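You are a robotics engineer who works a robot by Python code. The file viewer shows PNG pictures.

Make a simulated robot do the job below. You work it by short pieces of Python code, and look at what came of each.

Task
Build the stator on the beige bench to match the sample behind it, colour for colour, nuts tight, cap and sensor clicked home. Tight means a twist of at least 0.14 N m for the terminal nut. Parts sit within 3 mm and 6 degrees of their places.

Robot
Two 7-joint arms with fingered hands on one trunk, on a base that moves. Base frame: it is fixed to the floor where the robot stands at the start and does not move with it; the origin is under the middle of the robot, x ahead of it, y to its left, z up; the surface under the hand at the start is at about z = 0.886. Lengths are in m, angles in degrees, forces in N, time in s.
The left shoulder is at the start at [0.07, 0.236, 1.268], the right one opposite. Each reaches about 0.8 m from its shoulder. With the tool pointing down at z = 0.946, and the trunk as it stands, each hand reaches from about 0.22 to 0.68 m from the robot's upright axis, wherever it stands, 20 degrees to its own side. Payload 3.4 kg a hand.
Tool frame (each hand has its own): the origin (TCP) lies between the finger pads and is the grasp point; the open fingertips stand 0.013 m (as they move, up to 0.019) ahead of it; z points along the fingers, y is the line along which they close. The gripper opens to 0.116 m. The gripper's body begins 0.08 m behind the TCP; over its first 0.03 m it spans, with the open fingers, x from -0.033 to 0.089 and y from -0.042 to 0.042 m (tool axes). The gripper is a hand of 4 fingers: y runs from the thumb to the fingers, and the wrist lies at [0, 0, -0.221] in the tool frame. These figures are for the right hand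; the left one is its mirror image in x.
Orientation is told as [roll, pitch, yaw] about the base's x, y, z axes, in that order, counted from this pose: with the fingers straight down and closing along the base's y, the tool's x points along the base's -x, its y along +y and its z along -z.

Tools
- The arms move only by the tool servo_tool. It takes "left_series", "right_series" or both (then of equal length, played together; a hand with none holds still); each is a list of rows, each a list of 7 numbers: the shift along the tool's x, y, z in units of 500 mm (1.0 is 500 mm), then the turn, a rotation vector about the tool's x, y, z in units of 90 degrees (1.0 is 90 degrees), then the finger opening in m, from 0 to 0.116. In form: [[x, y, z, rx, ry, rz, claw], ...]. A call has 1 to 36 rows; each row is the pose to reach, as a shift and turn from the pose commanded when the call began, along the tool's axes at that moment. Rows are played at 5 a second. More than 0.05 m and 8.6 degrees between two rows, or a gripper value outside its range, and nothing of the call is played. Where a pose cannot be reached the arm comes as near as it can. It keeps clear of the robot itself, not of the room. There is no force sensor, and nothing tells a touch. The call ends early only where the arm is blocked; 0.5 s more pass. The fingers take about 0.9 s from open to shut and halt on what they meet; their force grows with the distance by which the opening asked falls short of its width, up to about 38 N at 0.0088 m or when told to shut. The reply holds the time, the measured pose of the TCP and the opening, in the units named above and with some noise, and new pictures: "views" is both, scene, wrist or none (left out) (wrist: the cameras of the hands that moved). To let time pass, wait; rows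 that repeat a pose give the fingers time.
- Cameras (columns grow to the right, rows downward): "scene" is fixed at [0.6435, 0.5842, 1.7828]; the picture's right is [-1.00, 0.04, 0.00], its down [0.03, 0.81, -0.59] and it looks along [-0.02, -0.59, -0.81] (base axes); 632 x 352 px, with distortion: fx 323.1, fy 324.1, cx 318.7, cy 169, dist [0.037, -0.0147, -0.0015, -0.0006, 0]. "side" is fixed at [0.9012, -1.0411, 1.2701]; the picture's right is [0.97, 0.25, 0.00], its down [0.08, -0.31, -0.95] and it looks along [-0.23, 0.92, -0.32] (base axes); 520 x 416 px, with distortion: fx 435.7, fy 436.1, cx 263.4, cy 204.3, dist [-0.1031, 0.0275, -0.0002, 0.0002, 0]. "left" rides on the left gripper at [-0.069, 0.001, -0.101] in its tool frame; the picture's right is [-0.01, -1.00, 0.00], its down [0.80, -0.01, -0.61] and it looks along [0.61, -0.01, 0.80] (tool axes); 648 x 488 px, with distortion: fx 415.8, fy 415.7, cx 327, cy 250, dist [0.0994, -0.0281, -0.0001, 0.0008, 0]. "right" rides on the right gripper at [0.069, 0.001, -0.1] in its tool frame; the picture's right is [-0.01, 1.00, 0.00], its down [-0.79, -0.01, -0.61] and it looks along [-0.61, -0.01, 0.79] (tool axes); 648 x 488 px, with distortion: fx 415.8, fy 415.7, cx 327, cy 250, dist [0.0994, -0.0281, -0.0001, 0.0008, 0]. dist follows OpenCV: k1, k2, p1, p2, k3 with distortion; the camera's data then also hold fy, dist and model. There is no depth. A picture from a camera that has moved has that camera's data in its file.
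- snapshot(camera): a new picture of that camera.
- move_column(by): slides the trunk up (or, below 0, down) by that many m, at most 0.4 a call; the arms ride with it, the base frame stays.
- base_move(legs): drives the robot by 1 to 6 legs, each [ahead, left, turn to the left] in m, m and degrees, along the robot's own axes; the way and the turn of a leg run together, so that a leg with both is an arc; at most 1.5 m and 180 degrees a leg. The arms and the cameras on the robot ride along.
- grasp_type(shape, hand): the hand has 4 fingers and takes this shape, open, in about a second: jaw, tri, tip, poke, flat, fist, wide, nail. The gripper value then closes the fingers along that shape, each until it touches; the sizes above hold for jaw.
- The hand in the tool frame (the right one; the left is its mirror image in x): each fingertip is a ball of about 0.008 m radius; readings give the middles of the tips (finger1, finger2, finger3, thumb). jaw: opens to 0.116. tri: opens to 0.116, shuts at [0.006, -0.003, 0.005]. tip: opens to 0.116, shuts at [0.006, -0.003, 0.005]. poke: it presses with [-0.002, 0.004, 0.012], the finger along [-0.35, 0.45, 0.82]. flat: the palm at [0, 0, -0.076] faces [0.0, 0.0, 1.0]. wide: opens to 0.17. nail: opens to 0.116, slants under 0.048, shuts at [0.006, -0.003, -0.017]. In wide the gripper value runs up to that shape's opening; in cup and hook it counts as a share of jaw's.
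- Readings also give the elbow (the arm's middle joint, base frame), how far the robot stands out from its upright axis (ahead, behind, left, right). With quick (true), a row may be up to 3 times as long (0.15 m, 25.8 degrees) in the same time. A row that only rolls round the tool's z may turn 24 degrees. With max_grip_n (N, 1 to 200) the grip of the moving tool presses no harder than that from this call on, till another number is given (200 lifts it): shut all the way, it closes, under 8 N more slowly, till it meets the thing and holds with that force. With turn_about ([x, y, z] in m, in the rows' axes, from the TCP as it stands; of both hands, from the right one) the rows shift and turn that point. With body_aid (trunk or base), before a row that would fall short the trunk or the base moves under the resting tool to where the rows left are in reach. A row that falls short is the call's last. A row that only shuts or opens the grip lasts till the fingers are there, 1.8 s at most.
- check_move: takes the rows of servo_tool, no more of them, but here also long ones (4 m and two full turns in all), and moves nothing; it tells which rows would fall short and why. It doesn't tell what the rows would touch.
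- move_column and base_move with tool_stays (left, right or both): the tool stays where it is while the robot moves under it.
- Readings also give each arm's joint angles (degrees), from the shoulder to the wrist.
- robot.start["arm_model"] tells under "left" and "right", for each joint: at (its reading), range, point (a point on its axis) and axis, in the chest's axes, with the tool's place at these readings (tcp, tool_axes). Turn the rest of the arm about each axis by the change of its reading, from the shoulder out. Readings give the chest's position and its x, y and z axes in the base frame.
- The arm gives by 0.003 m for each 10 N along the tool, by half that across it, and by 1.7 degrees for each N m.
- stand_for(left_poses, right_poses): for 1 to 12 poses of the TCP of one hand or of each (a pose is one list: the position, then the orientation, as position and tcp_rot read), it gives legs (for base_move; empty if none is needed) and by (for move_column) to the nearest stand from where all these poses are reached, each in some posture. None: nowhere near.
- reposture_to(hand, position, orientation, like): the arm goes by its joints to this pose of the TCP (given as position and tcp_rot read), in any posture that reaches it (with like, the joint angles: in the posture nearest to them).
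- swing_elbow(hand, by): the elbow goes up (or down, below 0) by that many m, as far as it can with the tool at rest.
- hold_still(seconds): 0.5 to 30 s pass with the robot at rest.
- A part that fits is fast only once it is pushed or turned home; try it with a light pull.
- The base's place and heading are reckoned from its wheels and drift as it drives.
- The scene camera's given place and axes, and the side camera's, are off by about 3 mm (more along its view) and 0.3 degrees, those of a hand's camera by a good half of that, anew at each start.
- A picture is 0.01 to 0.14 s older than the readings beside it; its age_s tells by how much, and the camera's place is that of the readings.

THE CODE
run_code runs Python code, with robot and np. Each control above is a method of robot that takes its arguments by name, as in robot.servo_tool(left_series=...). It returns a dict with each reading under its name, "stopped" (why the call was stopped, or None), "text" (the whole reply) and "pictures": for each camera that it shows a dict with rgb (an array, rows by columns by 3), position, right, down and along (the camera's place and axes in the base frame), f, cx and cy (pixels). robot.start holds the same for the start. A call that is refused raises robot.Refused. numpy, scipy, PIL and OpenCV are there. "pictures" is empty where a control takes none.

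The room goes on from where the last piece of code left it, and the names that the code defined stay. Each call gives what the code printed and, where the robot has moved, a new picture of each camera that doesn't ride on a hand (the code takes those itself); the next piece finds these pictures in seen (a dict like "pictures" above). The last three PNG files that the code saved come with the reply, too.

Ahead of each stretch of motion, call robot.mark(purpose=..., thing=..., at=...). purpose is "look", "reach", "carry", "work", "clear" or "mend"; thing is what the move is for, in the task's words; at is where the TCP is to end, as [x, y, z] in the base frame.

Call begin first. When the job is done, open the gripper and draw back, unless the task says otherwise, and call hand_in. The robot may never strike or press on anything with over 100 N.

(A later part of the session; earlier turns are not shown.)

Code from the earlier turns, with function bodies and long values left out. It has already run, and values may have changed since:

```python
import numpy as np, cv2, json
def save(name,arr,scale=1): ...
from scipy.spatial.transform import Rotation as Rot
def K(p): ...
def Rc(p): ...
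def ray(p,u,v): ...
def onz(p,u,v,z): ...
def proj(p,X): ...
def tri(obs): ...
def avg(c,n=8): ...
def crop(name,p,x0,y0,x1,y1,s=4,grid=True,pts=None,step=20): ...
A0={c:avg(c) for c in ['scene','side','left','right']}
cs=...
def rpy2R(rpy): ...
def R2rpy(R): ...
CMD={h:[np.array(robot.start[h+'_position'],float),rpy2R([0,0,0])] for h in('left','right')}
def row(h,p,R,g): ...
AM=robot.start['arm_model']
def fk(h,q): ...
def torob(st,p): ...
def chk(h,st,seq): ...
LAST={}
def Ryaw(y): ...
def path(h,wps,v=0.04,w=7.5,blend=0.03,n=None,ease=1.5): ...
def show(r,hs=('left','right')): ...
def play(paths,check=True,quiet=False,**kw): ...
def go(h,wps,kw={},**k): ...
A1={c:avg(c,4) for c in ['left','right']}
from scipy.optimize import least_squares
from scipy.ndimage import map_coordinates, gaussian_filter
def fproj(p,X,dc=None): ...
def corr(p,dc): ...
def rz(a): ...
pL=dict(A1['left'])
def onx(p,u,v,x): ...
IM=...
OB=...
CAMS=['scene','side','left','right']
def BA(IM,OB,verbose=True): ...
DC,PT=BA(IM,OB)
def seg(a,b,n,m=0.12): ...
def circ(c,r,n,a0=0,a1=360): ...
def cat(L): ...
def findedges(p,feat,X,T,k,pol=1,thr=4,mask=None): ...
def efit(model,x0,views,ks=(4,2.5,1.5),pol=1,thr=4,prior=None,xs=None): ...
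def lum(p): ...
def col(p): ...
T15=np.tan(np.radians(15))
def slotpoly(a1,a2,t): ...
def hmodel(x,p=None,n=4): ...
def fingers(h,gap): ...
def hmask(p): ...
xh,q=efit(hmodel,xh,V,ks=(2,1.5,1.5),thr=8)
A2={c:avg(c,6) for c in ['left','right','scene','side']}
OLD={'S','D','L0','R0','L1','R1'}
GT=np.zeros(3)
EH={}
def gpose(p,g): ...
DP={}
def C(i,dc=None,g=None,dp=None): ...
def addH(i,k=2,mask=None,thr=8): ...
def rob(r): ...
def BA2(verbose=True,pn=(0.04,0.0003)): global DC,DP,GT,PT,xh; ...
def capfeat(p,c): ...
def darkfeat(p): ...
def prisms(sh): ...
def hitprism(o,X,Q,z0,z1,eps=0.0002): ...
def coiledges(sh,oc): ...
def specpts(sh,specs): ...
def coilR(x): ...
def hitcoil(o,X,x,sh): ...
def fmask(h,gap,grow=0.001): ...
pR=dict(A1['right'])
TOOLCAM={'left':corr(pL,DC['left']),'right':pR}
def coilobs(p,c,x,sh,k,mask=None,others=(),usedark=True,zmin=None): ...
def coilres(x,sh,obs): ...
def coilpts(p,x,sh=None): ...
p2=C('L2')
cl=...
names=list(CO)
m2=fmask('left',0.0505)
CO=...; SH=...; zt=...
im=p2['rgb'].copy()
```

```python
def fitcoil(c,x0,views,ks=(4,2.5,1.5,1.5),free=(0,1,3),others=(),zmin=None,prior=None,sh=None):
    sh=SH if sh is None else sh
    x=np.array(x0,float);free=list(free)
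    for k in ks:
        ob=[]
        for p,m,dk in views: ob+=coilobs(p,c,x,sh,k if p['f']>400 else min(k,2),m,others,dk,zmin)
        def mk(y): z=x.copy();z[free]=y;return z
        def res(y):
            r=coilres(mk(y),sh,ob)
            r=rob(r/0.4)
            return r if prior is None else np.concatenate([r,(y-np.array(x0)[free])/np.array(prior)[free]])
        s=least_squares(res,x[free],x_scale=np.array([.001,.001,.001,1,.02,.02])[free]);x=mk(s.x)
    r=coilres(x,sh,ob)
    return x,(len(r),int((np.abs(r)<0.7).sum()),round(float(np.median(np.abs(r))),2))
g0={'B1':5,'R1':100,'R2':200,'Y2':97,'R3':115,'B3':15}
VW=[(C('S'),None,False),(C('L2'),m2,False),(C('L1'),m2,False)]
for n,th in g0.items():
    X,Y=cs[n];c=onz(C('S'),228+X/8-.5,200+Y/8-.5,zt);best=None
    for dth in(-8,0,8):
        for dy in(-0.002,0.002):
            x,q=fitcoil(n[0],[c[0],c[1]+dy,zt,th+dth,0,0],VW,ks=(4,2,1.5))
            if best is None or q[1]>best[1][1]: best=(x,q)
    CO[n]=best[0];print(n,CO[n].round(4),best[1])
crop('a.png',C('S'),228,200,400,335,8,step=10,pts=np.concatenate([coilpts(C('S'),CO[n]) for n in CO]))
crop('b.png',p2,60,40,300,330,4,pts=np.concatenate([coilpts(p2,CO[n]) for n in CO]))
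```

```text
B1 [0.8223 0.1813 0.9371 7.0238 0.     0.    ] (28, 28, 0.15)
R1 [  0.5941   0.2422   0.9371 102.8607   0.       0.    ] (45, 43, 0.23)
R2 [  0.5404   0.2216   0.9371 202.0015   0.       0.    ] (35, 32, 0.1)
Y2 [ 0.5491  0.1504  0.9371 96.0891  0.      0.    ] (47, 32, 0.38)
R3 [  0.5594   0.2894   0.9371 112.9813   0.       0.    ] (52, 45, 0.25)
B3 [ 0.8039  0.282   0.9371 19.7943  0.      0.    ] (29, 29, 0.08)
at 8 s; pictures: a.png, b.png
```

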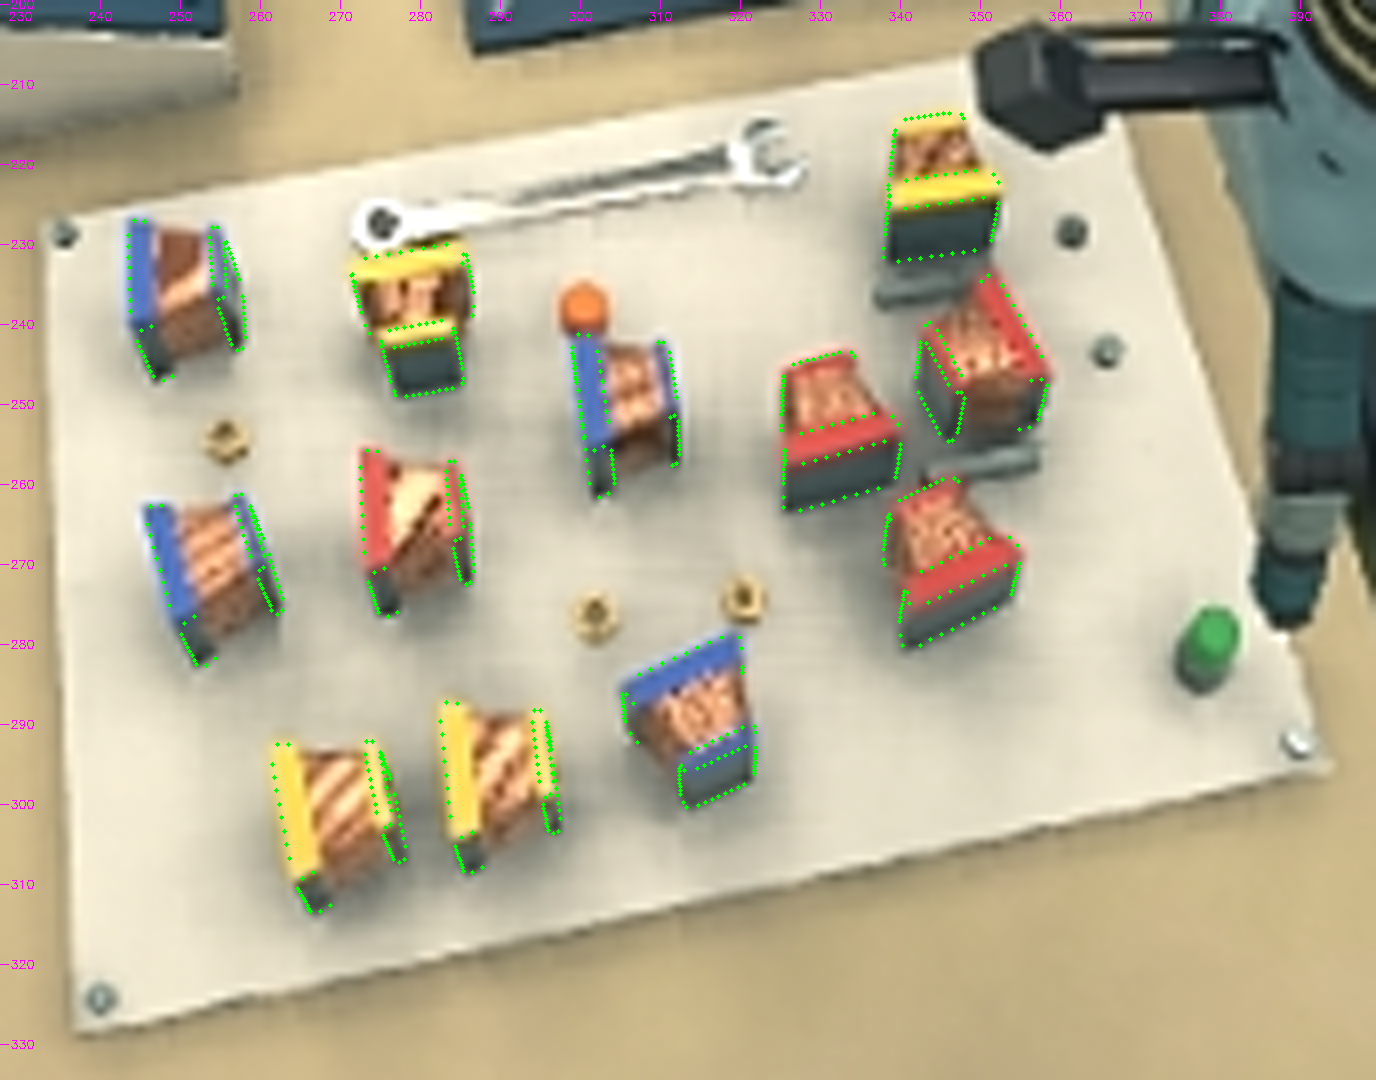

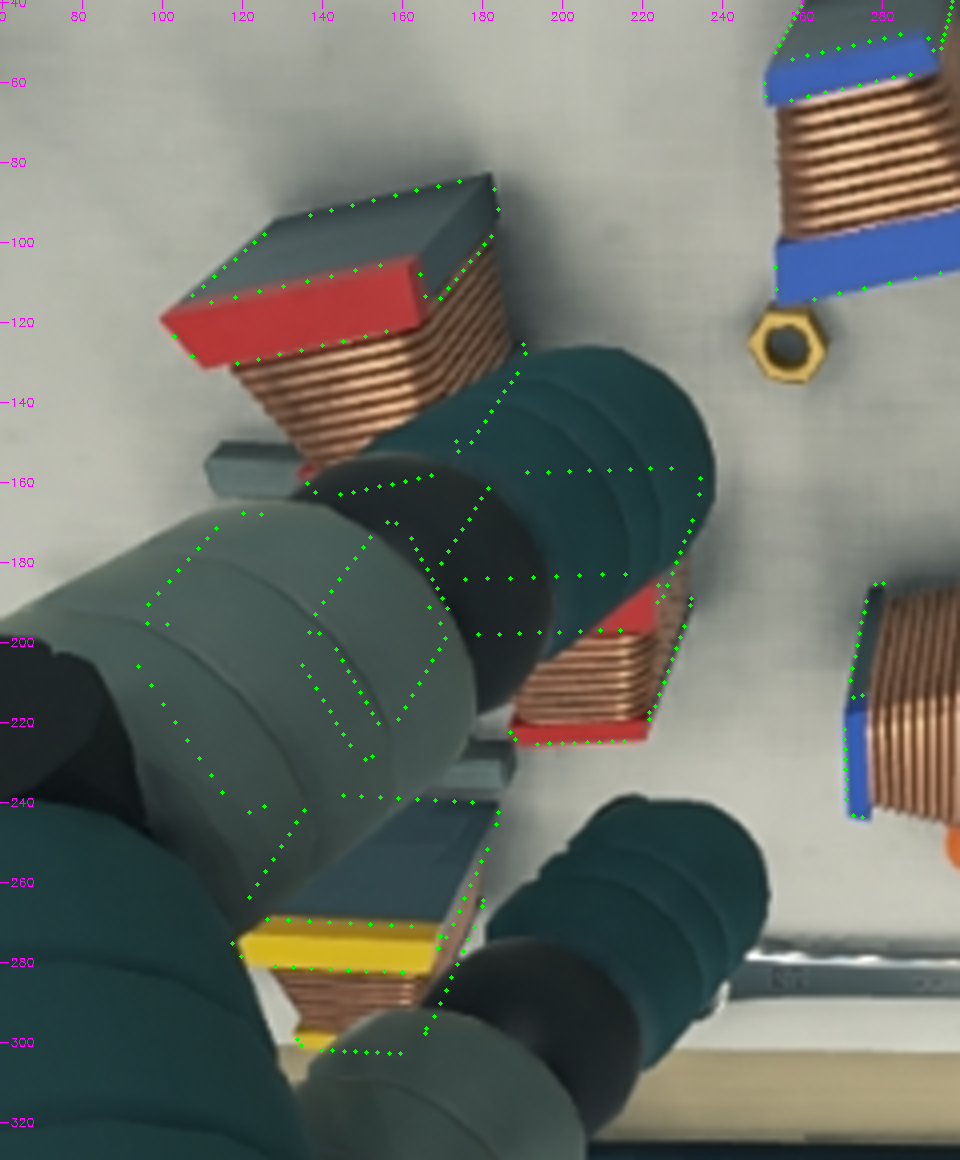

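```python
# slot floor height
p0=C('R0');Q=slotpoly(*xh[4:7])@rz(xh[3]+180).T+xh[:3]
for uv in[(836,255),(716,273)]:
    o,d=ray(p0,210+uv[0]/4-.5,uv[1]/4-.5)
    best=min(((np.linalg.norm((o+d*t)[:2]-q[:2]),(o+d*t)[2]) for q in Q for t in np.arange(0.35,0.5,0.0002)));print('floor',best)
HC=xh[:3].copy();PH=xh[3];RM=(xh[4]+xh[5])/2
def pol(r,a,z): return np.array([HC[0]+r*np.cos(np.radians(PH+a)),HC[1]+r*np.sin(np.radians(PH+a)),z])
ZC=0.9445
def slotx(k,z=None): return np.array([*pol(RM,30*k,ZC if z is None else z),PH+30*k,0,0])
SC={k:'RYB'[k%3] for k in range(12)}
CYL=[(pol(.124,-118,0),.013,.946),(pol(.124,-90,0),.013,.951),(pol(.124,-62,0),.013,.956),(pol(.124,-118,0),.0035,.960),(pol(.124,-90,0),.0035,.965),(pol(.124,-62,0),.0035,.970),(pol(.114,90,0),.009,.945),(pol(.114,90,0),.0035,.970),(pol(.112,180,0),.01,.924)]
def handspheres(gap,h='left'):
    P=[];r=[]
    for ch in fingers(h,gap):
        for (a,ra),(b,rb) in zip(ch[:-1],ch[1:]):
            for t in np.linspace(0,1,6,endpoint=False): P.append(a+(b-a)*t);r.append(ra+(rb-ra)*t)
    sx=-1 if h=='left' else 1
    P.append([sx*0.069,0,-0.1]);r.append(0.025)
    return np.array(P),np.array(r)
def dprism(X,Q,z1):
    D=[];ins=np.ones(len(X),bool)
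    for i in range(len(Q)):
        a,b=Q[i],Q[(i+1)%len(Q)];e=b-a;t=np.clip((X[:,:2]-a)@e/(e@e),0,1);D.append(np.linalg.norm(X[:,:2]-a-t[:,None]*e,axis=1));ins&=((X[:,:2]-a)@np.array([e[1],-e[0]]))<0
    d=np.where(ins,0,np.min(D,0));return np.hypot(d,np.clip(X[:,2]-z1,0,None))
def coilpoly(x):
    L,wm=SH[0],SH[3];q=np.array([[-L/2,-(wm-L/2*T15)],[L/2,-(wm+L/2*T15)],[L/2,wm+L/2*T15],[-L/2,wm-L/2*T15]]);return q@rz(x[3])[:2,:2].T+x[:2]
def clear(p,R,gap,coils,cyl=CYL,h='left'):
    P,r=handspheres(gap,h);X=P@R.T+p;m=1
    for c,rad,z in cyl: m=min(m,(np.hypot(np.clip(np.linalg.norm(X[:,:2]-c[:2],axis=1)-rad,0,None),np.clip(X[:,2]-z,0,None))-r).min())
    for x in coils:
        if np.linalg.norm(x[:2]-p[:2])<0.13: m=min(m,(dprism(X,coilpoly(x),x[2])-r).min())
    return m
def Ry(b): return Rot.from_rotvec([0,np.radians(b),0]).as_matrix()
def grasp(x,s,b,d=0,dep=0.007,pair=None):
    """s=+1: camera on the coil's +tangent side (yaw=theta+90). d: offset along camera side"""
    psi=x[3]+90*s;R=Ryaw(psi)@Ry(b);px=(0.019 if b<0 else -0.019) if pair is None else pair
    g=x[:3]+np.array([np.cos(np.radians(psi))*d,np.sin(np.radians(psi))*d,-dep])
    return g-R@np.array([px,0,0.005]),R,psi
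for k in range(12):
    oth=[slotx(j) for j in range(12) if j!=k];o=[]
    for s in(1,-1):
        for d in(0,-0.005,0.005):
            p,R,_=grasp(slotx(k),s,-28,d);o.append(clear(p,R,0.037,oth)*1000)
    print(k,SC[k],np.round(o,1))
for n in CO:
    o=[]
    for s in(1,-1):
        for d in(0,-0.005,0.005):
            p,R,_=grasp(CO[n],s,-28,d);o.append(clear(p,R,0.037,[CO[m] for m in CO if m!=n])*1000)
    print(n,np.round(o,1))
```

```text
floor (np.float64(0.000353630440776755), np.float64(0.8992054355547312))
floor (np.float64(0.00035416510525869036), np.float64(0.8950718127177637))
0 R [2.8 2.9 2.8 2.8 2.9 2.8]
1 Y [2.8 2.9 2.8 2.8 2.9 2.8]
2 B [2.8 2.9 2.8 2.8 2.9 2.8]
3 R [-2.   0.2 -3.4 -2.   0.2 -3.4]
4 Y [2.8 2.9 2.8 2.8 2.9 2.8]
5 B [2.8 2.9 2.8 2.8 2.9 2.8]
6 R [2.8 2.9 2.8 2.8 2.9 2.8]
7 Y [2.8 2.9 2.8 2.8 2.9 2.8]
8 B [2.8 2.9 2.8 2.1 2.9 1.9]
9 R [ 1.1  2.9 -0.4  1.1  2.9 -0.4]
10 Y [-2.8 -0.6 -3.9  1.6  2.9 -1.3]
11 B [2.8 2.9 2.8 2.8 2.9 2.8]
B4 [10.7 14.5  7.7 33.2 28.9 32.7]
Y4 [-2.3 -1.8 -2.8 -3.3 -3.8 -2.8]
Y3 [-2.1 -1.6 -2.6 -3.2 -3.6 -2.7]
R4 [13.  14.1 11.9  8.9  8.8  9.8]
B2 [17.1 17.6 15.  12.3 11.8 12.8]
Y1 [20.3 20.8 19.  14.1 13.   9.9]
B1 [23.6 26.3 21.1 17.4 18.4 17.2]
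R1 [6.1 6.4 4.2 1.1 0.4 3.2]
R2 [1.9 1.5 2.4 3.1 3.6 2.7]
Y2 [14.4 16.9 11.8  7.6  7.8  8.7]
R3 [-0.1  0.8 -0.9 -1.3  0.6 -1. ]
B3 [13.7 14.  12.6  9.5  8.6 10.5]
at 8 s; pictures: none, as the robot has not moved
```

```python
def chestT(r=None):
    r=LAST if r is None else r
    return np.array(r['chest position'],float),np.array(r['chest axes'],float).T
CP,CR=chestT();print(CR)
AX={h:np.array([np.array(a)/np.linalg.norm(a) for a in AM[h]['axis']]) for h in AM}
def rod(a,t):
    Kx=np.array([[0,-a[2],a[1]],[a[2],0,-a[0]],[-a[1],a[0],0]]);return np.eye(3)+np.sin(t)*Kx+(1-np.cos(t))*Kx@Kx
def fk2(h,q):
    m=AM[h];R=np.eye(3);t=np.zeros(3);P=[];A=[]
    for i in range(7):
        p=np.array(m['point'][i]);P.append(R@p+t);A.append(R@AX[h][i]);M=rod(AX[h][i],np.radians(q[i]-m['at'][i]));t=t+R@(p-M@p);R=R@M
    return R@np.array(m['tcp'])+t,R@np.array(m['tool_axes']).T,np.array(P),np.array(A)
def ik(h,p,R,q0,ez=-0.01,it=60):
    pc=CR.T@(np.array(p)-CP);Rc_=CR.T@R;q=np.array(q0,float)
    for _ in range(it):
        t,M,P,A=fk2(h,q);e=np.concatenate([pc-t,0.2*Rot.from_matrix(Rc_@M.T).as_rotvec(),[0.05*(ez-P[3][2])]])
        J=np.vstack([np.cross(A,t-P).T,0.2*A.T,0.05*np.concatenate([np.cross(A[:3],P[3]-P[:3])[:,2],np.zeros(4)])])
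        dq=np.linalg.solve(J.T@J+1e-5*np.eye(7),J.T@e);dq*=min(1,0.3/max(np.abs(dq).max(),1e-9));q+=np.degrees(dq)
        if np.abs(dq).max()<1e-3: break
    rg=np.array(AM[h]['range']);return q,np.linalg.norm(e[:6]),np.minimum(q-rg[:,0],rg[:,1]-q)
q0=np.array(LAST['left_joint angles']);print(ik('left',LAST['left_position'],rpy2R(LAST['left_tcp_rot']),q0))
def feas(x,s,b=-28,d=0):
    p,R,psi=grasp(x,s,b,d);psi=(psi+90)%360-90;out=[]
    for ps in(psi,psi-360):
        if ps<-150: continue
        m=99
        for dz in(0,0.07):
            qq=q0.copy();qq[6]+=ps-99;q,e,mg=ik('left',p+[0,0,dz],R,qq)
            m=min(m,mg.min() if e<0.002 else -99)
        w=p-0.221*R[:,2];wr=CR.T@(w-CP)
        out.append((round(ps),round(m),int(mg.argmin())+1,wr[:2].round(2).tolist()))
    return out
for k in range(12): print(k,SC[k],[feas(slotx(k),s) for s in(1,-1)])
for n in CO: print(n,[feas(CO[n],s) for s in(1,-1)])
```

```text
[[ 0.977  -0.213   0.0012]
 [ 0.213   0.977   0.0002]
 [-0.0012  0.      1.    ]]
(array([ 78.7690323 ,  71.52618413, -67.36336979, 100.13119371, -91.19678828, 102.30523909,  24.80361292]), np.float64(1.37478190885048e-07), array([ 91.2309677 ,  75.47381587,  79.63663021,  43.86880629,  72.80321172,  12.69476091, 147.19638708]))
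0 R [[(99, 5, 6, [0.39, -0.14])], [(-81, 35, 4, [0.4, 0.04])]]
1 Y [[(129, 6, 6, [0.43, -0.09])], [(-51, 22, 4, [0.35, 0.07])]]
2 B [[(159, 12, 6, [0.44, -0.04])], [(-21, 12, 4, [0.29, 0.06])]]
3 R [[(189, 9, 7, [0.42, 0.02])], [(9, 9, 4, [0.24, 0.03])]]
4 Y [[(219, -22, 7, [0.38, 0.06]), (-141, 0, 7, [0.38, 0.06])], [(39, 9, 6, [0.22, -0.02])]]
5 B [[(249, -62, 7, [0.32, 0.07]), (-111, 16, 4, [0.32, 0.07])], [(69, 5, 6, [0.22, -0.08])]]
6 R [[(-81, 9, 4, [0.26, 0.05])], [(99, 6, 6, [0.25, -0.13])]]
7 Y [[(-51, 11, 4, [0.22, 0.01])], [(129, 6, 6, [0.3, -0.15])]]
8 B [[(-21, 21, 4, [0.21, -0.05])], [(159, 6, 2, [0.36, -0.15])]]
9 R [[(9, 13, 2, [0.23, -0.11])], [(189, 7, 7, [0.41, -0.12])]]
10 Y [[(39, 7, 2, [0.28, -0.14])], [(219, -16, 7, [0.44, -0.07]), (-141, -9, 7, [0.44, -0.07])]]
11 B [[(69, 5, 6, [0.33, -0.16])], [(249, -45, 7, [0.43, -0.01]), (-111, 21, 7, [0.43, -0.01])]]
B4 [[(22, 14, 4, [0.33, 0.35])], [(202, 10, 6, [0.51, 0.38])]]
Y4 [[(97, 17, 6, [0.48, 0.28])], [(-83, -17, 7, [0.5, 0.45])]]
Y3 [[(104, 18, 6, [0.54, 0.27])], [(-76, -18, 7, [0.54, 0.45])]]
R4 [[(95, 14, 6, [0.49, 0.19])], [(-85, -7, 7, [0.51, 0.37])]]
B2 [[(97, 10, 6, [0.41, 0.17])], [(-83, 8, 7, [0.43, 0.34])]]
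Y1 [[(8, 23, 4, [0.4, 0.21])], [(188, 11, 6, [0.58, 0.2])]]
B1 [[(97, 15, 6, [0.56, 0.08])], [(-83, -1, 7, [0.57, 0.26])]]
R1 [[(193, 14, 6, [0.44, 0.28])], [(13, -5, 4, [0.27, 0.28])]]
R2 [[(-68, 5, 4, [0.28, 0.36])], [(112, 5, 4, [0.31, 0.18])]]
Y2 [[(186, 19, 6, [0.38, 0.19])], [(6, -18, 4, [0.2, 0.21])]]
R3 [[(203, 14, 6, [0.42, 0.35])], [(23, -7, 4, [0.24, 0.32])]]
B3 [[(110, 15, 6, [0.58, 0.19])], [(-70, 0, 7, [0.56, 0.36])]]
at 8 s; pictures: none, as the robot has not moved
```

```python
MT={'left':[],'right':[]}
def addmount(h,p,r=None):
    r=LAST if r is None else r
    Rt=rpy2R(r[h+'_tcp_rot']);MT[h].append(np.concatenate([Rt.T@(p['position']-np.array(r[h+'_position'])),Rot.from_matrix(Rt.T@Rc(p).T@Rc(TC0[h])).as_rotvec()]))
TC0={'left':pL,'right':pR}
for h in MT: addmount(h,A0[h],robot.start);addmount(h,A2[h])
addmount('left',A1['left'],{'left_tcp_rot':[0.1,0.2,86.9],'left_position':[0.4577,0.3718,1.1008]});addmount('right',A1['right'],{'right_tcp_rot':[-0.2,0.2,86.7],'right_position':[0.3711,-0.4069,1.0811]})
for h in MT: print((np.array(MT[h])*1000).round(1))
def toolpose(h,p):
    m=np.mean(MT[h],0);Rm=Rot.from_rotvec(m[3:]).as_matrix()@Rc(TC0[h]).T;Rt=Rc(p).T@Rm.T
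    return p['position']-Rt@m[:3],Rt
for h in MT:
    t,R=toolpose(h,A2[h]);CMD[h]=[t,Ryaw(99.3)];print(h,t.round(4),R2rpy(R).round(2))
NI=[0]
def look(h='left',n=3,mount=True):
    p=avg(h,n);NI[0]+=1;i=h[0]+str(NI[0]);IM[i]=(h,p)
    if mount: addmount(h,p)
    return i
PLAN=[('B2',11,1,0),('Y4',10,1,-0.006),('Y3',7,1,0),('R4',9,1,-0.003),('B1',8,1,0),('B3',2,1,0),('R1',3,1,-0.006),('Y1',4,-1,0),('R2',6,-1,0),('B4',5,-1,0),('Y2',1,1,0),('R3',0,1,0)]
n,k,s,d=PLAN[0]
pg,Rg,_=grasp(CO[n],s,-28,d)
robot.mark(purpose='reach',thing='blue coil',at=list(pg))
r=go('left',[(pg+[0,0,0.028],Rg,0.044)])
i=look();p=C(i);t,R=toolpose('left',IM[i][1]);print(t.round(4),R2rpy(R).round(2),r['left_fingertips'])
x,q=fitcoil('B',CO[n],[(p,fmask('left',0.044),True)],ks=(8,4,2,1.5));print(x.round(4),q,CO[n].round(4))
x2,q=fitcoil('B',x,[(p,fmask('left',0.044),True)],ks=(2,1.5),free=range(6));print(x2.round(4),q)
crop('a.png',p,0,0,648,488,2,pts=coilpts(p,x));crop('b.png',p,230,130,430,330,5,pts=coilpts(p,x))
```

```text
[[ -68.7    1.5 -100.9    0.8   -1.3    3. ]
 [ -68.7   -0.3  -99.8   -3.5   -2.2    4.9]
 [ -69.     1.8 -100.8    0.4   -1.8    3.7]]
[[  67.5    0.3 -102.1   -1.     0.6   -5.1]
 [  68.5   -1.7 -101.4   -2.3    2.1   -4.4]
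 [  68.4   -0.6 -101.4   -2.     1.    -5.3]]
left [0.6726 0.354  1.1015] [ 0.05  0.18 99.24]
right [ 0.7547 -0.4256  1.0824] [-0.27  0.25 99.07]
t 10.5 stopped None
  left [0.6644, 0.2469, 0.9725] [0.0, -27.9, 96.7] gap 0.0445 q [76.3, 49.9, -92.7, 114.0, -117.8, 105.5, 58.8] | cmd [0.6626 0.2464 0.9715] [  0.  -28.   96.8]
[0.6645 0.246  0.9721] [ -0.05 -27.72  96.73] [[-0.0188, 0.031, 0.0047], [0.0199, 0.0307, 0.0052], [0.019, -0.0304, 0.0055], [-0.0186, -0.0309, 0.0056]]
[0.6646 0.2307 0.9371 7.2712 0.     0.    ] (32, 31, 0.17) [0.6643 0.232  0.9371 6.7974 0.     0.    ]
[ 0.6646  0.2307  0.9374  7.1891  0.0034 -0.0029] (34, 33, 0.15)
at 11 s; pictures: scene, side, a.png, b.png
```

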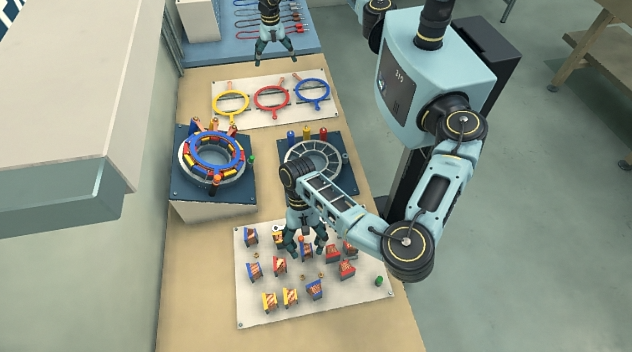

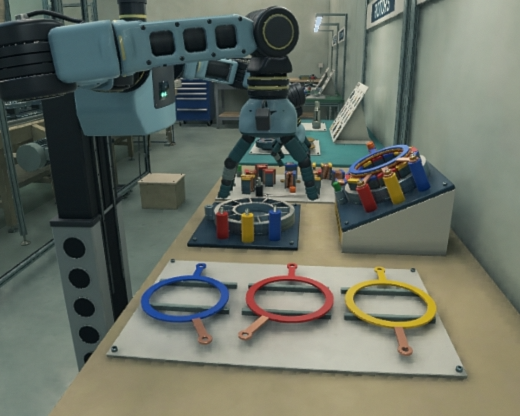

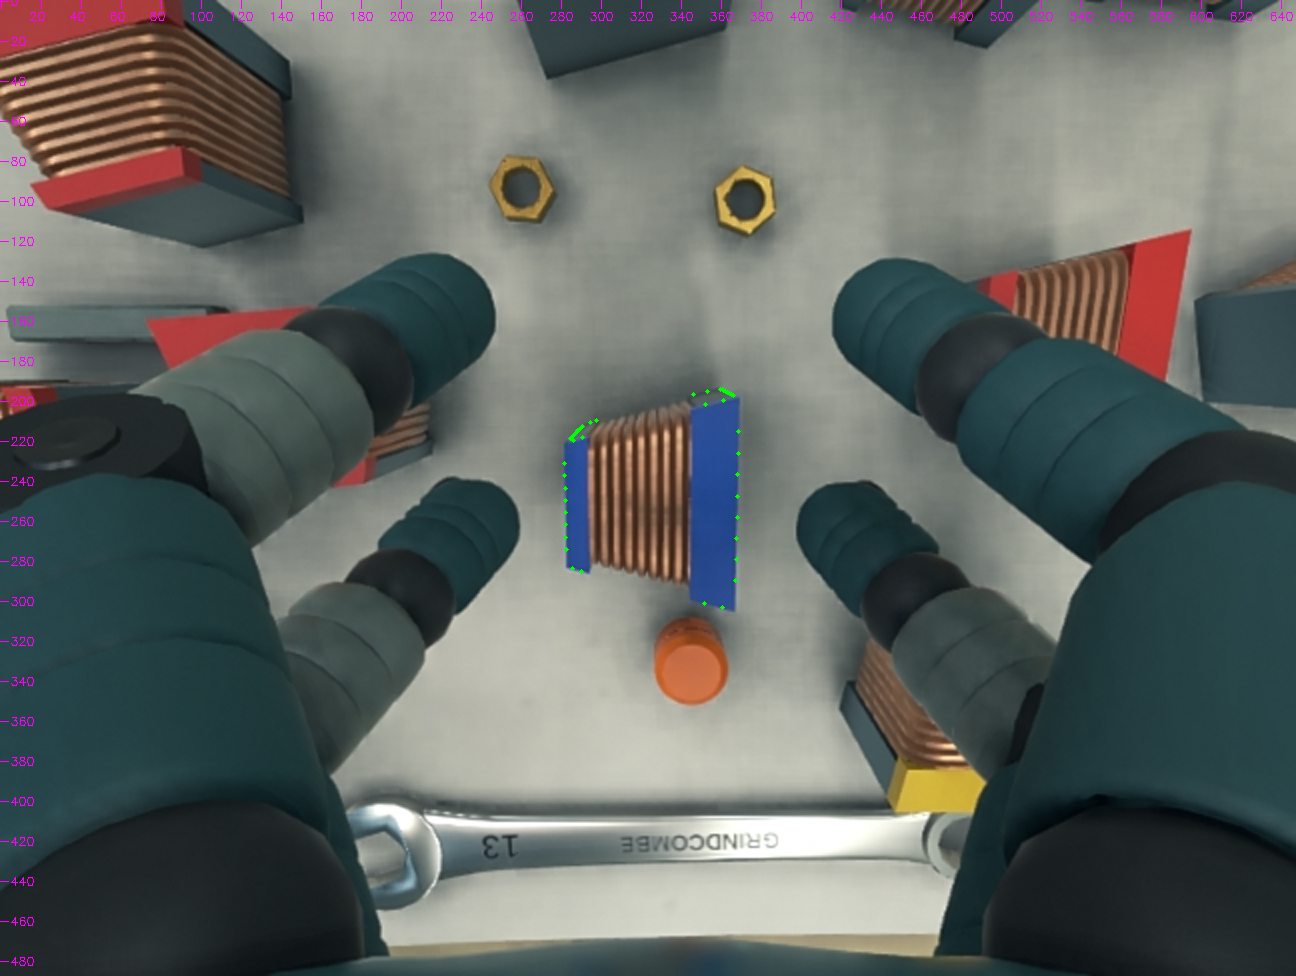

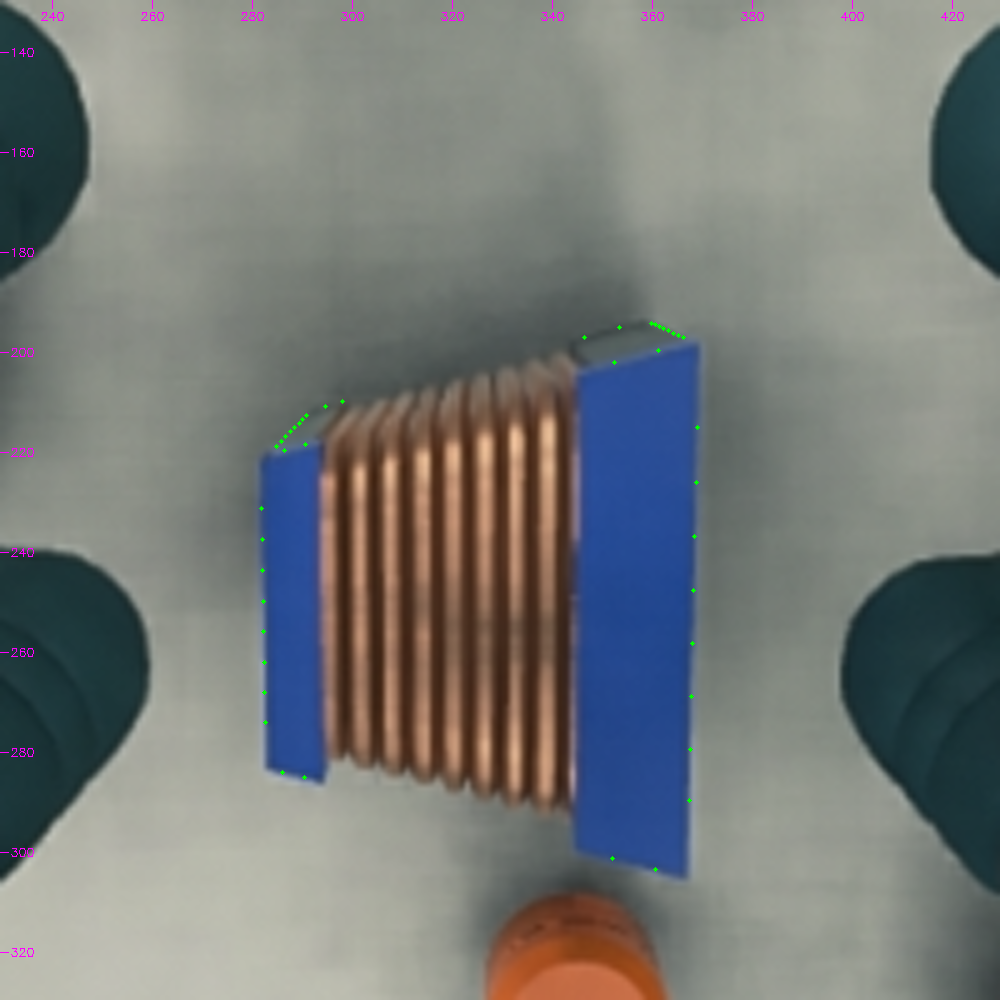

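```python
OB['n3'].append((i,261.2,94.2));OB['n2'].append((i,372.3,99.8));OB['cap'].append((i,345.7,335.7))
BA2()
print([ (n_,(fproj(C(i),PT[n_])[0]-OB[n_][-1][1:]).round(1),PT[n_].round(4)) for n_ in('n2','n3','cap')])
def coiledges(sh,oc):
    L,to,ti,wm,hc,H=sh;Qs=prisms(sh);cap=[];dark=[]
    for k in(0,1):
        Q=Qs[k];vis=[];ob=[]
        for i in range(4):
            e=Q[(i+1)%4]-Q[i];v=np.array([e[1],-e[0]])@(oc[:2]-Q[i])/np.linalg.norm(e);vis.append(v>0);ob.append(v/oc[2])
        for i in range(4):
            j=(i+1)%4;wind=(k==0 and i==3) or (k==1 and i==1);n=8 if i%2 else 4
            if vis[i] and not wind: cap.append((k,i,1,j,1,n));dark.append((k,i,2,j,2,n))
            elif not vis[i] or ob[i]<0.15: cap.append((k,i,0,j,0,n))
            if vis[i] and not vis[j]: dark.append((k,j,2,j,1,8))
            if vis[j] and not vis[i]: dark.append((k,j,1,j,2,8))
    return cap,dark
def intool(h,i):
    t,R=toolpose(h,IM[i][1]);p=dict(C(i));p['position']=R.T@(p['position']-t)
    for k in('right','down','along'): p[k]=R.T@p[k]
    return p
pt=intool('left',i);print(pt['position'])
for x_,us,v in((0.019,(259.3,397.3),262),(-0.019,(247.3,416),159)):
    print([onx(pt,u,v,x_).round(4) for u in us])
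p=C(i)
x,q=fitcoil('B',x,[(p,fmask('left',0.044),True)],ks=(3,2,1.5));print(x.round(4),q)
```

```text
cost 140.7 1560 7
scene [-0.07  0.26  0.2 ] [ 0.9  0.4 -3.2] sd [1.8 1.9 1.4]
side [-0.07 -0.06  0.11] [-0.3  0.1  1.3] sd [1.5 1.7 1.6]
left [-0.13  0.07 -0.3 ] [-1.1  0.6 -0.1] sd [0.6 0.7 0.8]
right [-0.06 -0.08 -0.09] [ 1.8 -0.7  2.7] sd [0.6 0.7 0.8]
G [ 0.0038 -0.0014  0.0008] H [ 0.6356 -0.0797  0.9201  8.6809  0.0523  0.0861  0.0017  0.0469  0.0974] sd [0.48 0.52 0.93]
L0 [-0.01  0.01 -0.01] [-0.03 -0.08  0.02]
L1 [0.02 0.   0.  ] [ 0.11 -0.02  0.01]
L2 [-0.03  0.   -0.01] [-0.    0.24 -0.02]
R0 [-0.01 -0.   -0.02] [-0.01  0.04  0.02]
R1 [ 0.01  0.03 -0.01] [ 0.19 -0.1   0.02]
R2 [ 0.   -0.03  0.02] [-0.12  0.04  0.05]
l1 [ 0.01 -0.01 -0.  ] [-0.12 -0.12 -0.01]
[('n2', array([0.1, 0. ]), array([0.6777, 0.2967, 0.8916])), ('n3', array([-0.2, -0. ]), array([0.6269, 0.2925, 0.8911])), ('cap', array([ 0. , -0.1]), array([0.6802, 0.1861, 0.9013]))]
[-0.06826154  0.0022706  -0.10080772]
[array([0.019 , 0.0237, 0.006 ]), array([ 0.019 , -0.022 ,  0.0068])]
[array([-0.019 ,  0.0232,  0.003 ]), array([-0.019 , -0.0222,  0.0043])]
[0.6643 0.2314 0.9371 7.2118 0.     0.    ] (57, 47, 0.24)
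at 11 s; pictures: none, as the robot has not moved
```

```python
MF={h:np.mean(MT[h],0) for h in MT}
MF['left'][1]-=0.0007
def toolpose(h,p):
    m=MF[h];Rm=Rot.from_rotvec(m[3:]).as_matrix()@Rc(TC0[h]).T;Rt=Rc(p).T@Rm.T
    return p['position']-Rt@m[:3],Rt
TOOLCAM['left']=intool('left',i)
def tocmd(h,i,p,R):
    """command that brings the tool to (p,R), given the error seen in picture i"""
    t,Rm=toolpose(h,IM[i][1]);return np.array(p)+(CMD[h][0]-t),R@Rm.T@CMD[h][1]
def grip(h,g,**kw):
    return play({h:[(CMD[h][0],CMD[h][1],g)]},check=False,**kw)
CO[n]=x
pg,Rg,_=grasp(x,s,-28,d);pc,Rc_=tocmd('left',i,pg,Rg)
r=go('left',[(pc+[0,0,0.012],Rc_,0.044),(pc,Rc_,0.044)],v=0.015,blend=0.008)
r=grip('left',0.027);print(r['left_fingertips'])
i=look();p=C(i);t,R=toolpose('left',IM[i][1]);print(t.round(4),R2rpy(R).round(2),'want',pg.round(4))
mk=fmask('left',0.030)
x1,q=fitcoil('B',x,[(p,mk,True)],ks=(6,3,2,1.5));print(x1.round(4),q)
x2,q=fitcoil('B',x1,[(p,mk,True)],ks=(2,1.5),free=range(6));print(x2.round(4),q)
crop('a.png',p,0,0,648,488,2,pts=coilpts(p,x2));crop('b.png',p,230,130,430,330,5,pts=coilpts(p,x2))
```

```text
t 11.9 stopped None
  left [0.6613, 0.2458, 0.943] [0.1, -28.0, 97.1] gap 0.0445 q [74.6, 48.7, -96.0, 111.8, -120.0, 102.0, 60.3] | cmd [0.6613 0.2461 0.9429] [  0.  -28.3  97.3]
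t 13.2 stopped None
  left [0.6615, 0.2454, 0.9433] [0.0, -27.9, 97.2] gap 0.0268 q [74.7, 48.7, -96.0, 111.8, -120.0, 102.0, 60.3] | cmd [0.6613 0.2461 0.9429] [  0.  -28.3  97.3]
[[-0.0188, 0.0184, 0.0039], [0.0191, 0.0232, 0.005], [0.0191, -0.023, 0.0046], [-0.0187, -0.0212, 0.0035]]
[0.6611 0.2448 0.9436] [  0.08 -27.85  97.29] want [0.6625 0.2457 0.9435]
[0.6633 0.2306 0.9371 7.5454 0.     0.    ] (45, 37, 0.27)
[ 0.6632  0.2305  0.9368  7.5673  0.0053 -0.0073] (46, 34, 0.31)
at 13 s; pictures: scene, side, a.png, b.png
```

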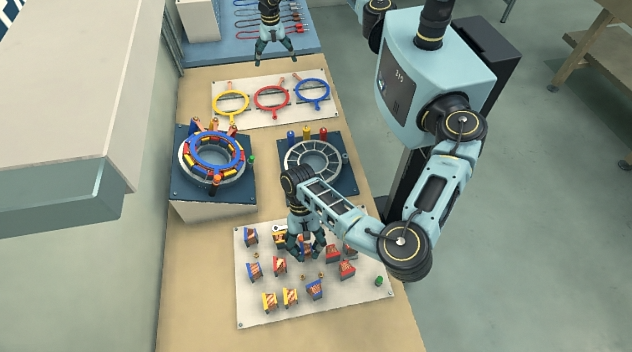

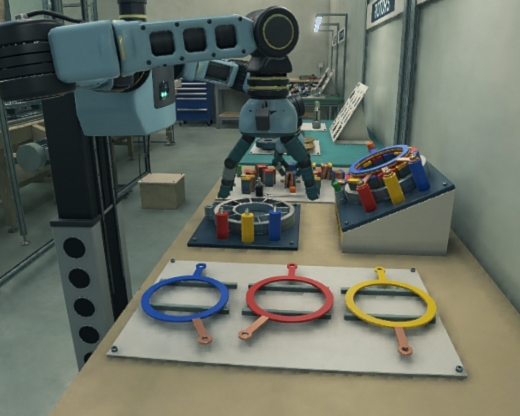

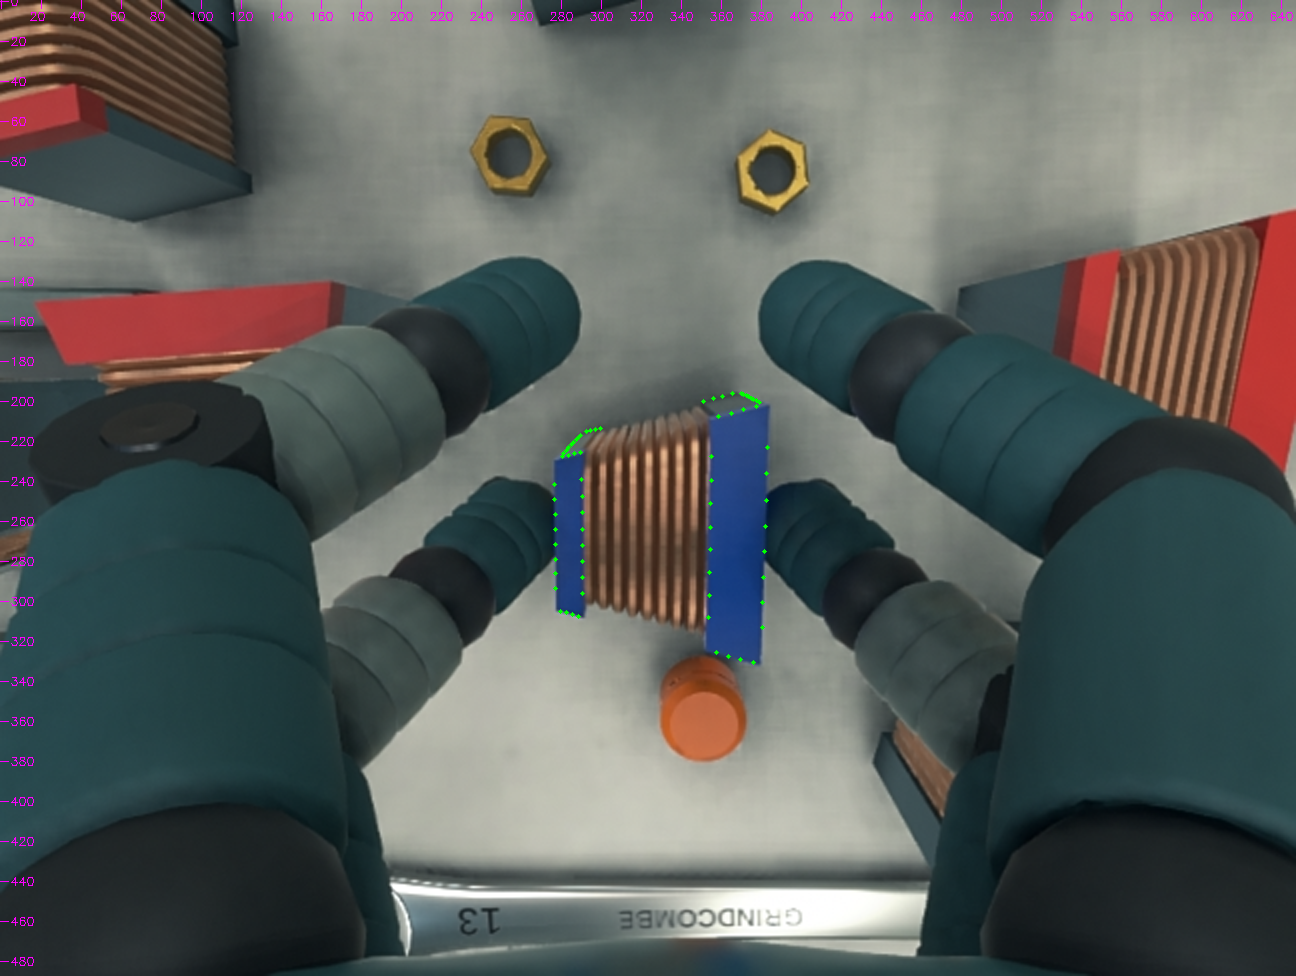

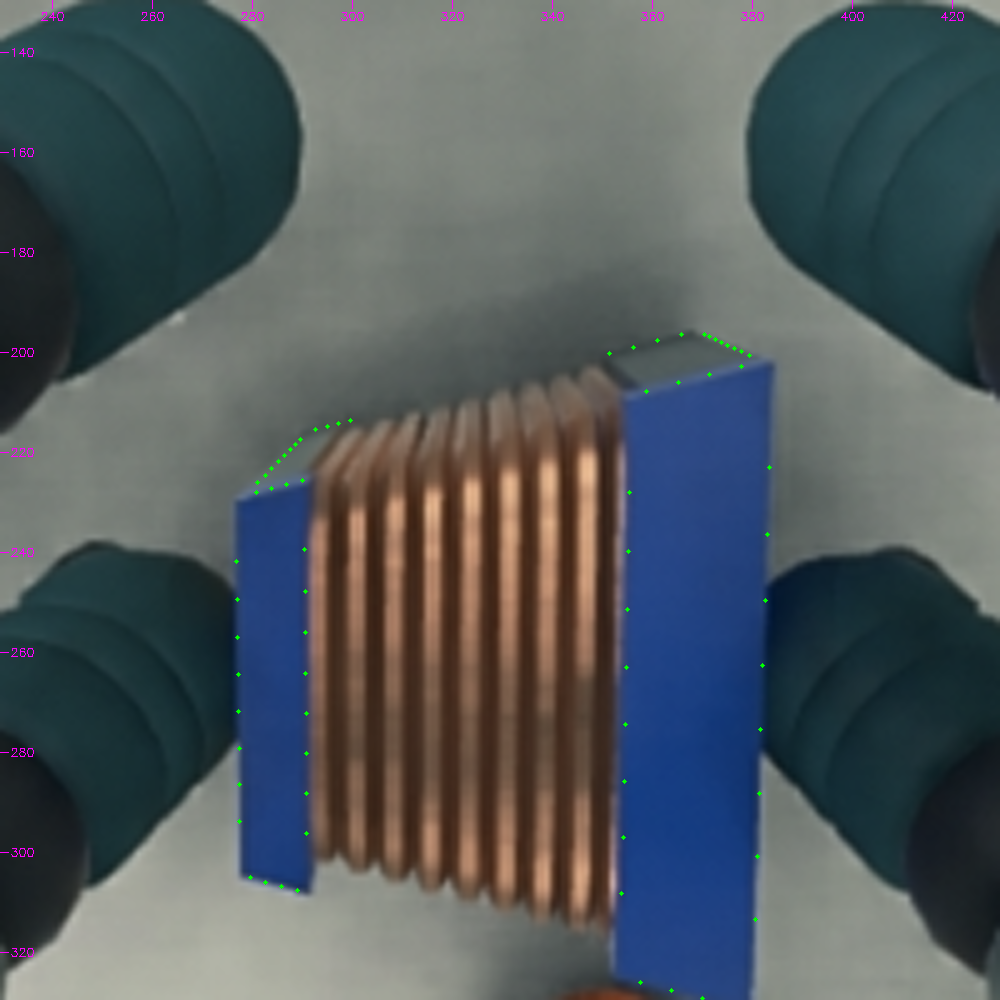

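```python
# refine coil shape with the close pictures
ob1=coilobs(C('l1'),'B',x,SH,2,fmask('left',0.044));ob2=coilobs(p,'B',x1,SH,2,mk)
def rs(y):
    sh=np.concatenate([y[:4],SH[4:]]);return rob(np.concatenate([coilres(np.array([*y[4:6],zt,y[6],0,0]),sh,ob1),coilres(np.array([*y[7:9],zt,y[9],0,0]),sh,ob2)])/0.4)
sl=least_squares(rs,np.concatenate([SH[:4],x[[0,1,3]],x1[[0,1,3]]]),x_scale='jac');print(sl.x.round(4),np.median(np.abs(sl.fun))*0.4)
SH[:4]=sl.x[:4]
x1,q=fitcoil('B',x1,[(p,mk,True)],ks=(2,1.5));print(x1.round(4),q)
LOG=[]
def rel(h,i,x):
    t,R=toolpose(h,IM[i][1]);return R.T@(x[:3]-t),R.T@coilR(x)
def unrel(t,R,rl):
    c=t+R@rl[0];M=R@rl[1];z=M[:,2];ax=np.cross([0,0,1],z);a=np.arcsin(np.linalg.norm(ax));rv=ax/max(np.linalg.norm(ax),1e-12)*a
    N=Rot.from_rotvec(rv).as_matrix().T@M;return np.array([*c,np.degrees(np.arctan2(N[1,0],N[0,0])),rv[0],rv[1]])
def toolfor(x,rl):
    R=coilR(x)@rl[1].T;return x[:3]-R@rl[0],R
RL=rel('left',i,x1);print(RL[0])
HT=SH[5]
ph,Rh=toolfor(slotx(k,HC[2]+0.005+HT),RL)
robot.mark(purpose='carry',thing='blue coil to its slot',at=list(toolfor(slotx(k),RL)[0]))
p0_,R0_=CMD['left']
za=p0_[2]+0.085
r=go('left',[([p0_[0],p0_[1],za],R0_,0.027,0.03),([ph[0],ph[1],za],Rh,0.027),(ph,Rh,0.027,0.02)],blend=0.03);print(r['left_fingertips'])
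i=look();p=C(i);t,R=toolpose('left',IM[i][1]);print(t.round(4),R2rpy(R).round(2),'err',((t-CMD['left'][0])*1000).round(1))
xp=unrel(t,R,RL);print('pred',xp.round(4),'slot',slotx(k).round(4))
x2,q=fitcoil('B',xp,[(p,mk,True)],ks=(5,3,2,1.5),free=range(6));print(x2.round(4),q)
crop('a.png',p,0,0,648,488,2,pts=np.concatenate([coilpts(p,x2),fproj(p,hmodel(xh)[0])]));crop('b.png',p,230,130,430,340,5,pts=coilpts(p,x2))
```

```text
[0.0328 0.0089 0.0044 0.0163 0.6644 0.2314 7.2266 0.6633 0.2306 7.4498] 0.16548089429066526
[0.6633 0.2306 0.9371 7.4585 0.     0.    ] (47, 45, 0.18)
[ 0.01575374 -0.00031643 -0.00098728]
t 16.7 stopped None
  left [0.7055, -0.0921, 0.9816] [0.0, -27.8, 68.5] gap 0.0269 q [91.7, -15.6, -108.3, 79.8, -98.4, 96.2, 61.9] | cmd [ 0.7049 -0.0912  0.9818] [  0.1 -27.9  68.5]
[[-0.0193, 0.021, 0.0055], [0.0187, 0.0214, 0.0041], [0.0196, -0.0209, 0.0033], [-0.0187, -0.0211, 0.0055]]
[ 0.7047 -0.0922  0.9822] [ -0.05 -27.87  68.49] err [-0.2 -1.   0.4]
pred [  0.6997  -0.1057   0.9757 -21.4055  -0.0005  -0.002 ] slot [  0.6999  -0.1047   0.9445 338.6827   0.       0.    ]
numpy/_core/fromnumeric.py:3860: RuntimeWarning: Mean of empty slice.
  return _methods._mean(a, axis=axis, dtype=dtype,
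numpy/_core/_methods.py:144: RuntimeWarning: invalid value encountered in scalar divide
  ret = ret.dtype.type(ret / rcount)
[ 0.753  -0.0809  1.0501 -7.8084 -0.4368  1.08  ] (0, 0, nan)
at 17 s; pictures: scene, side, a.png, b.png
```

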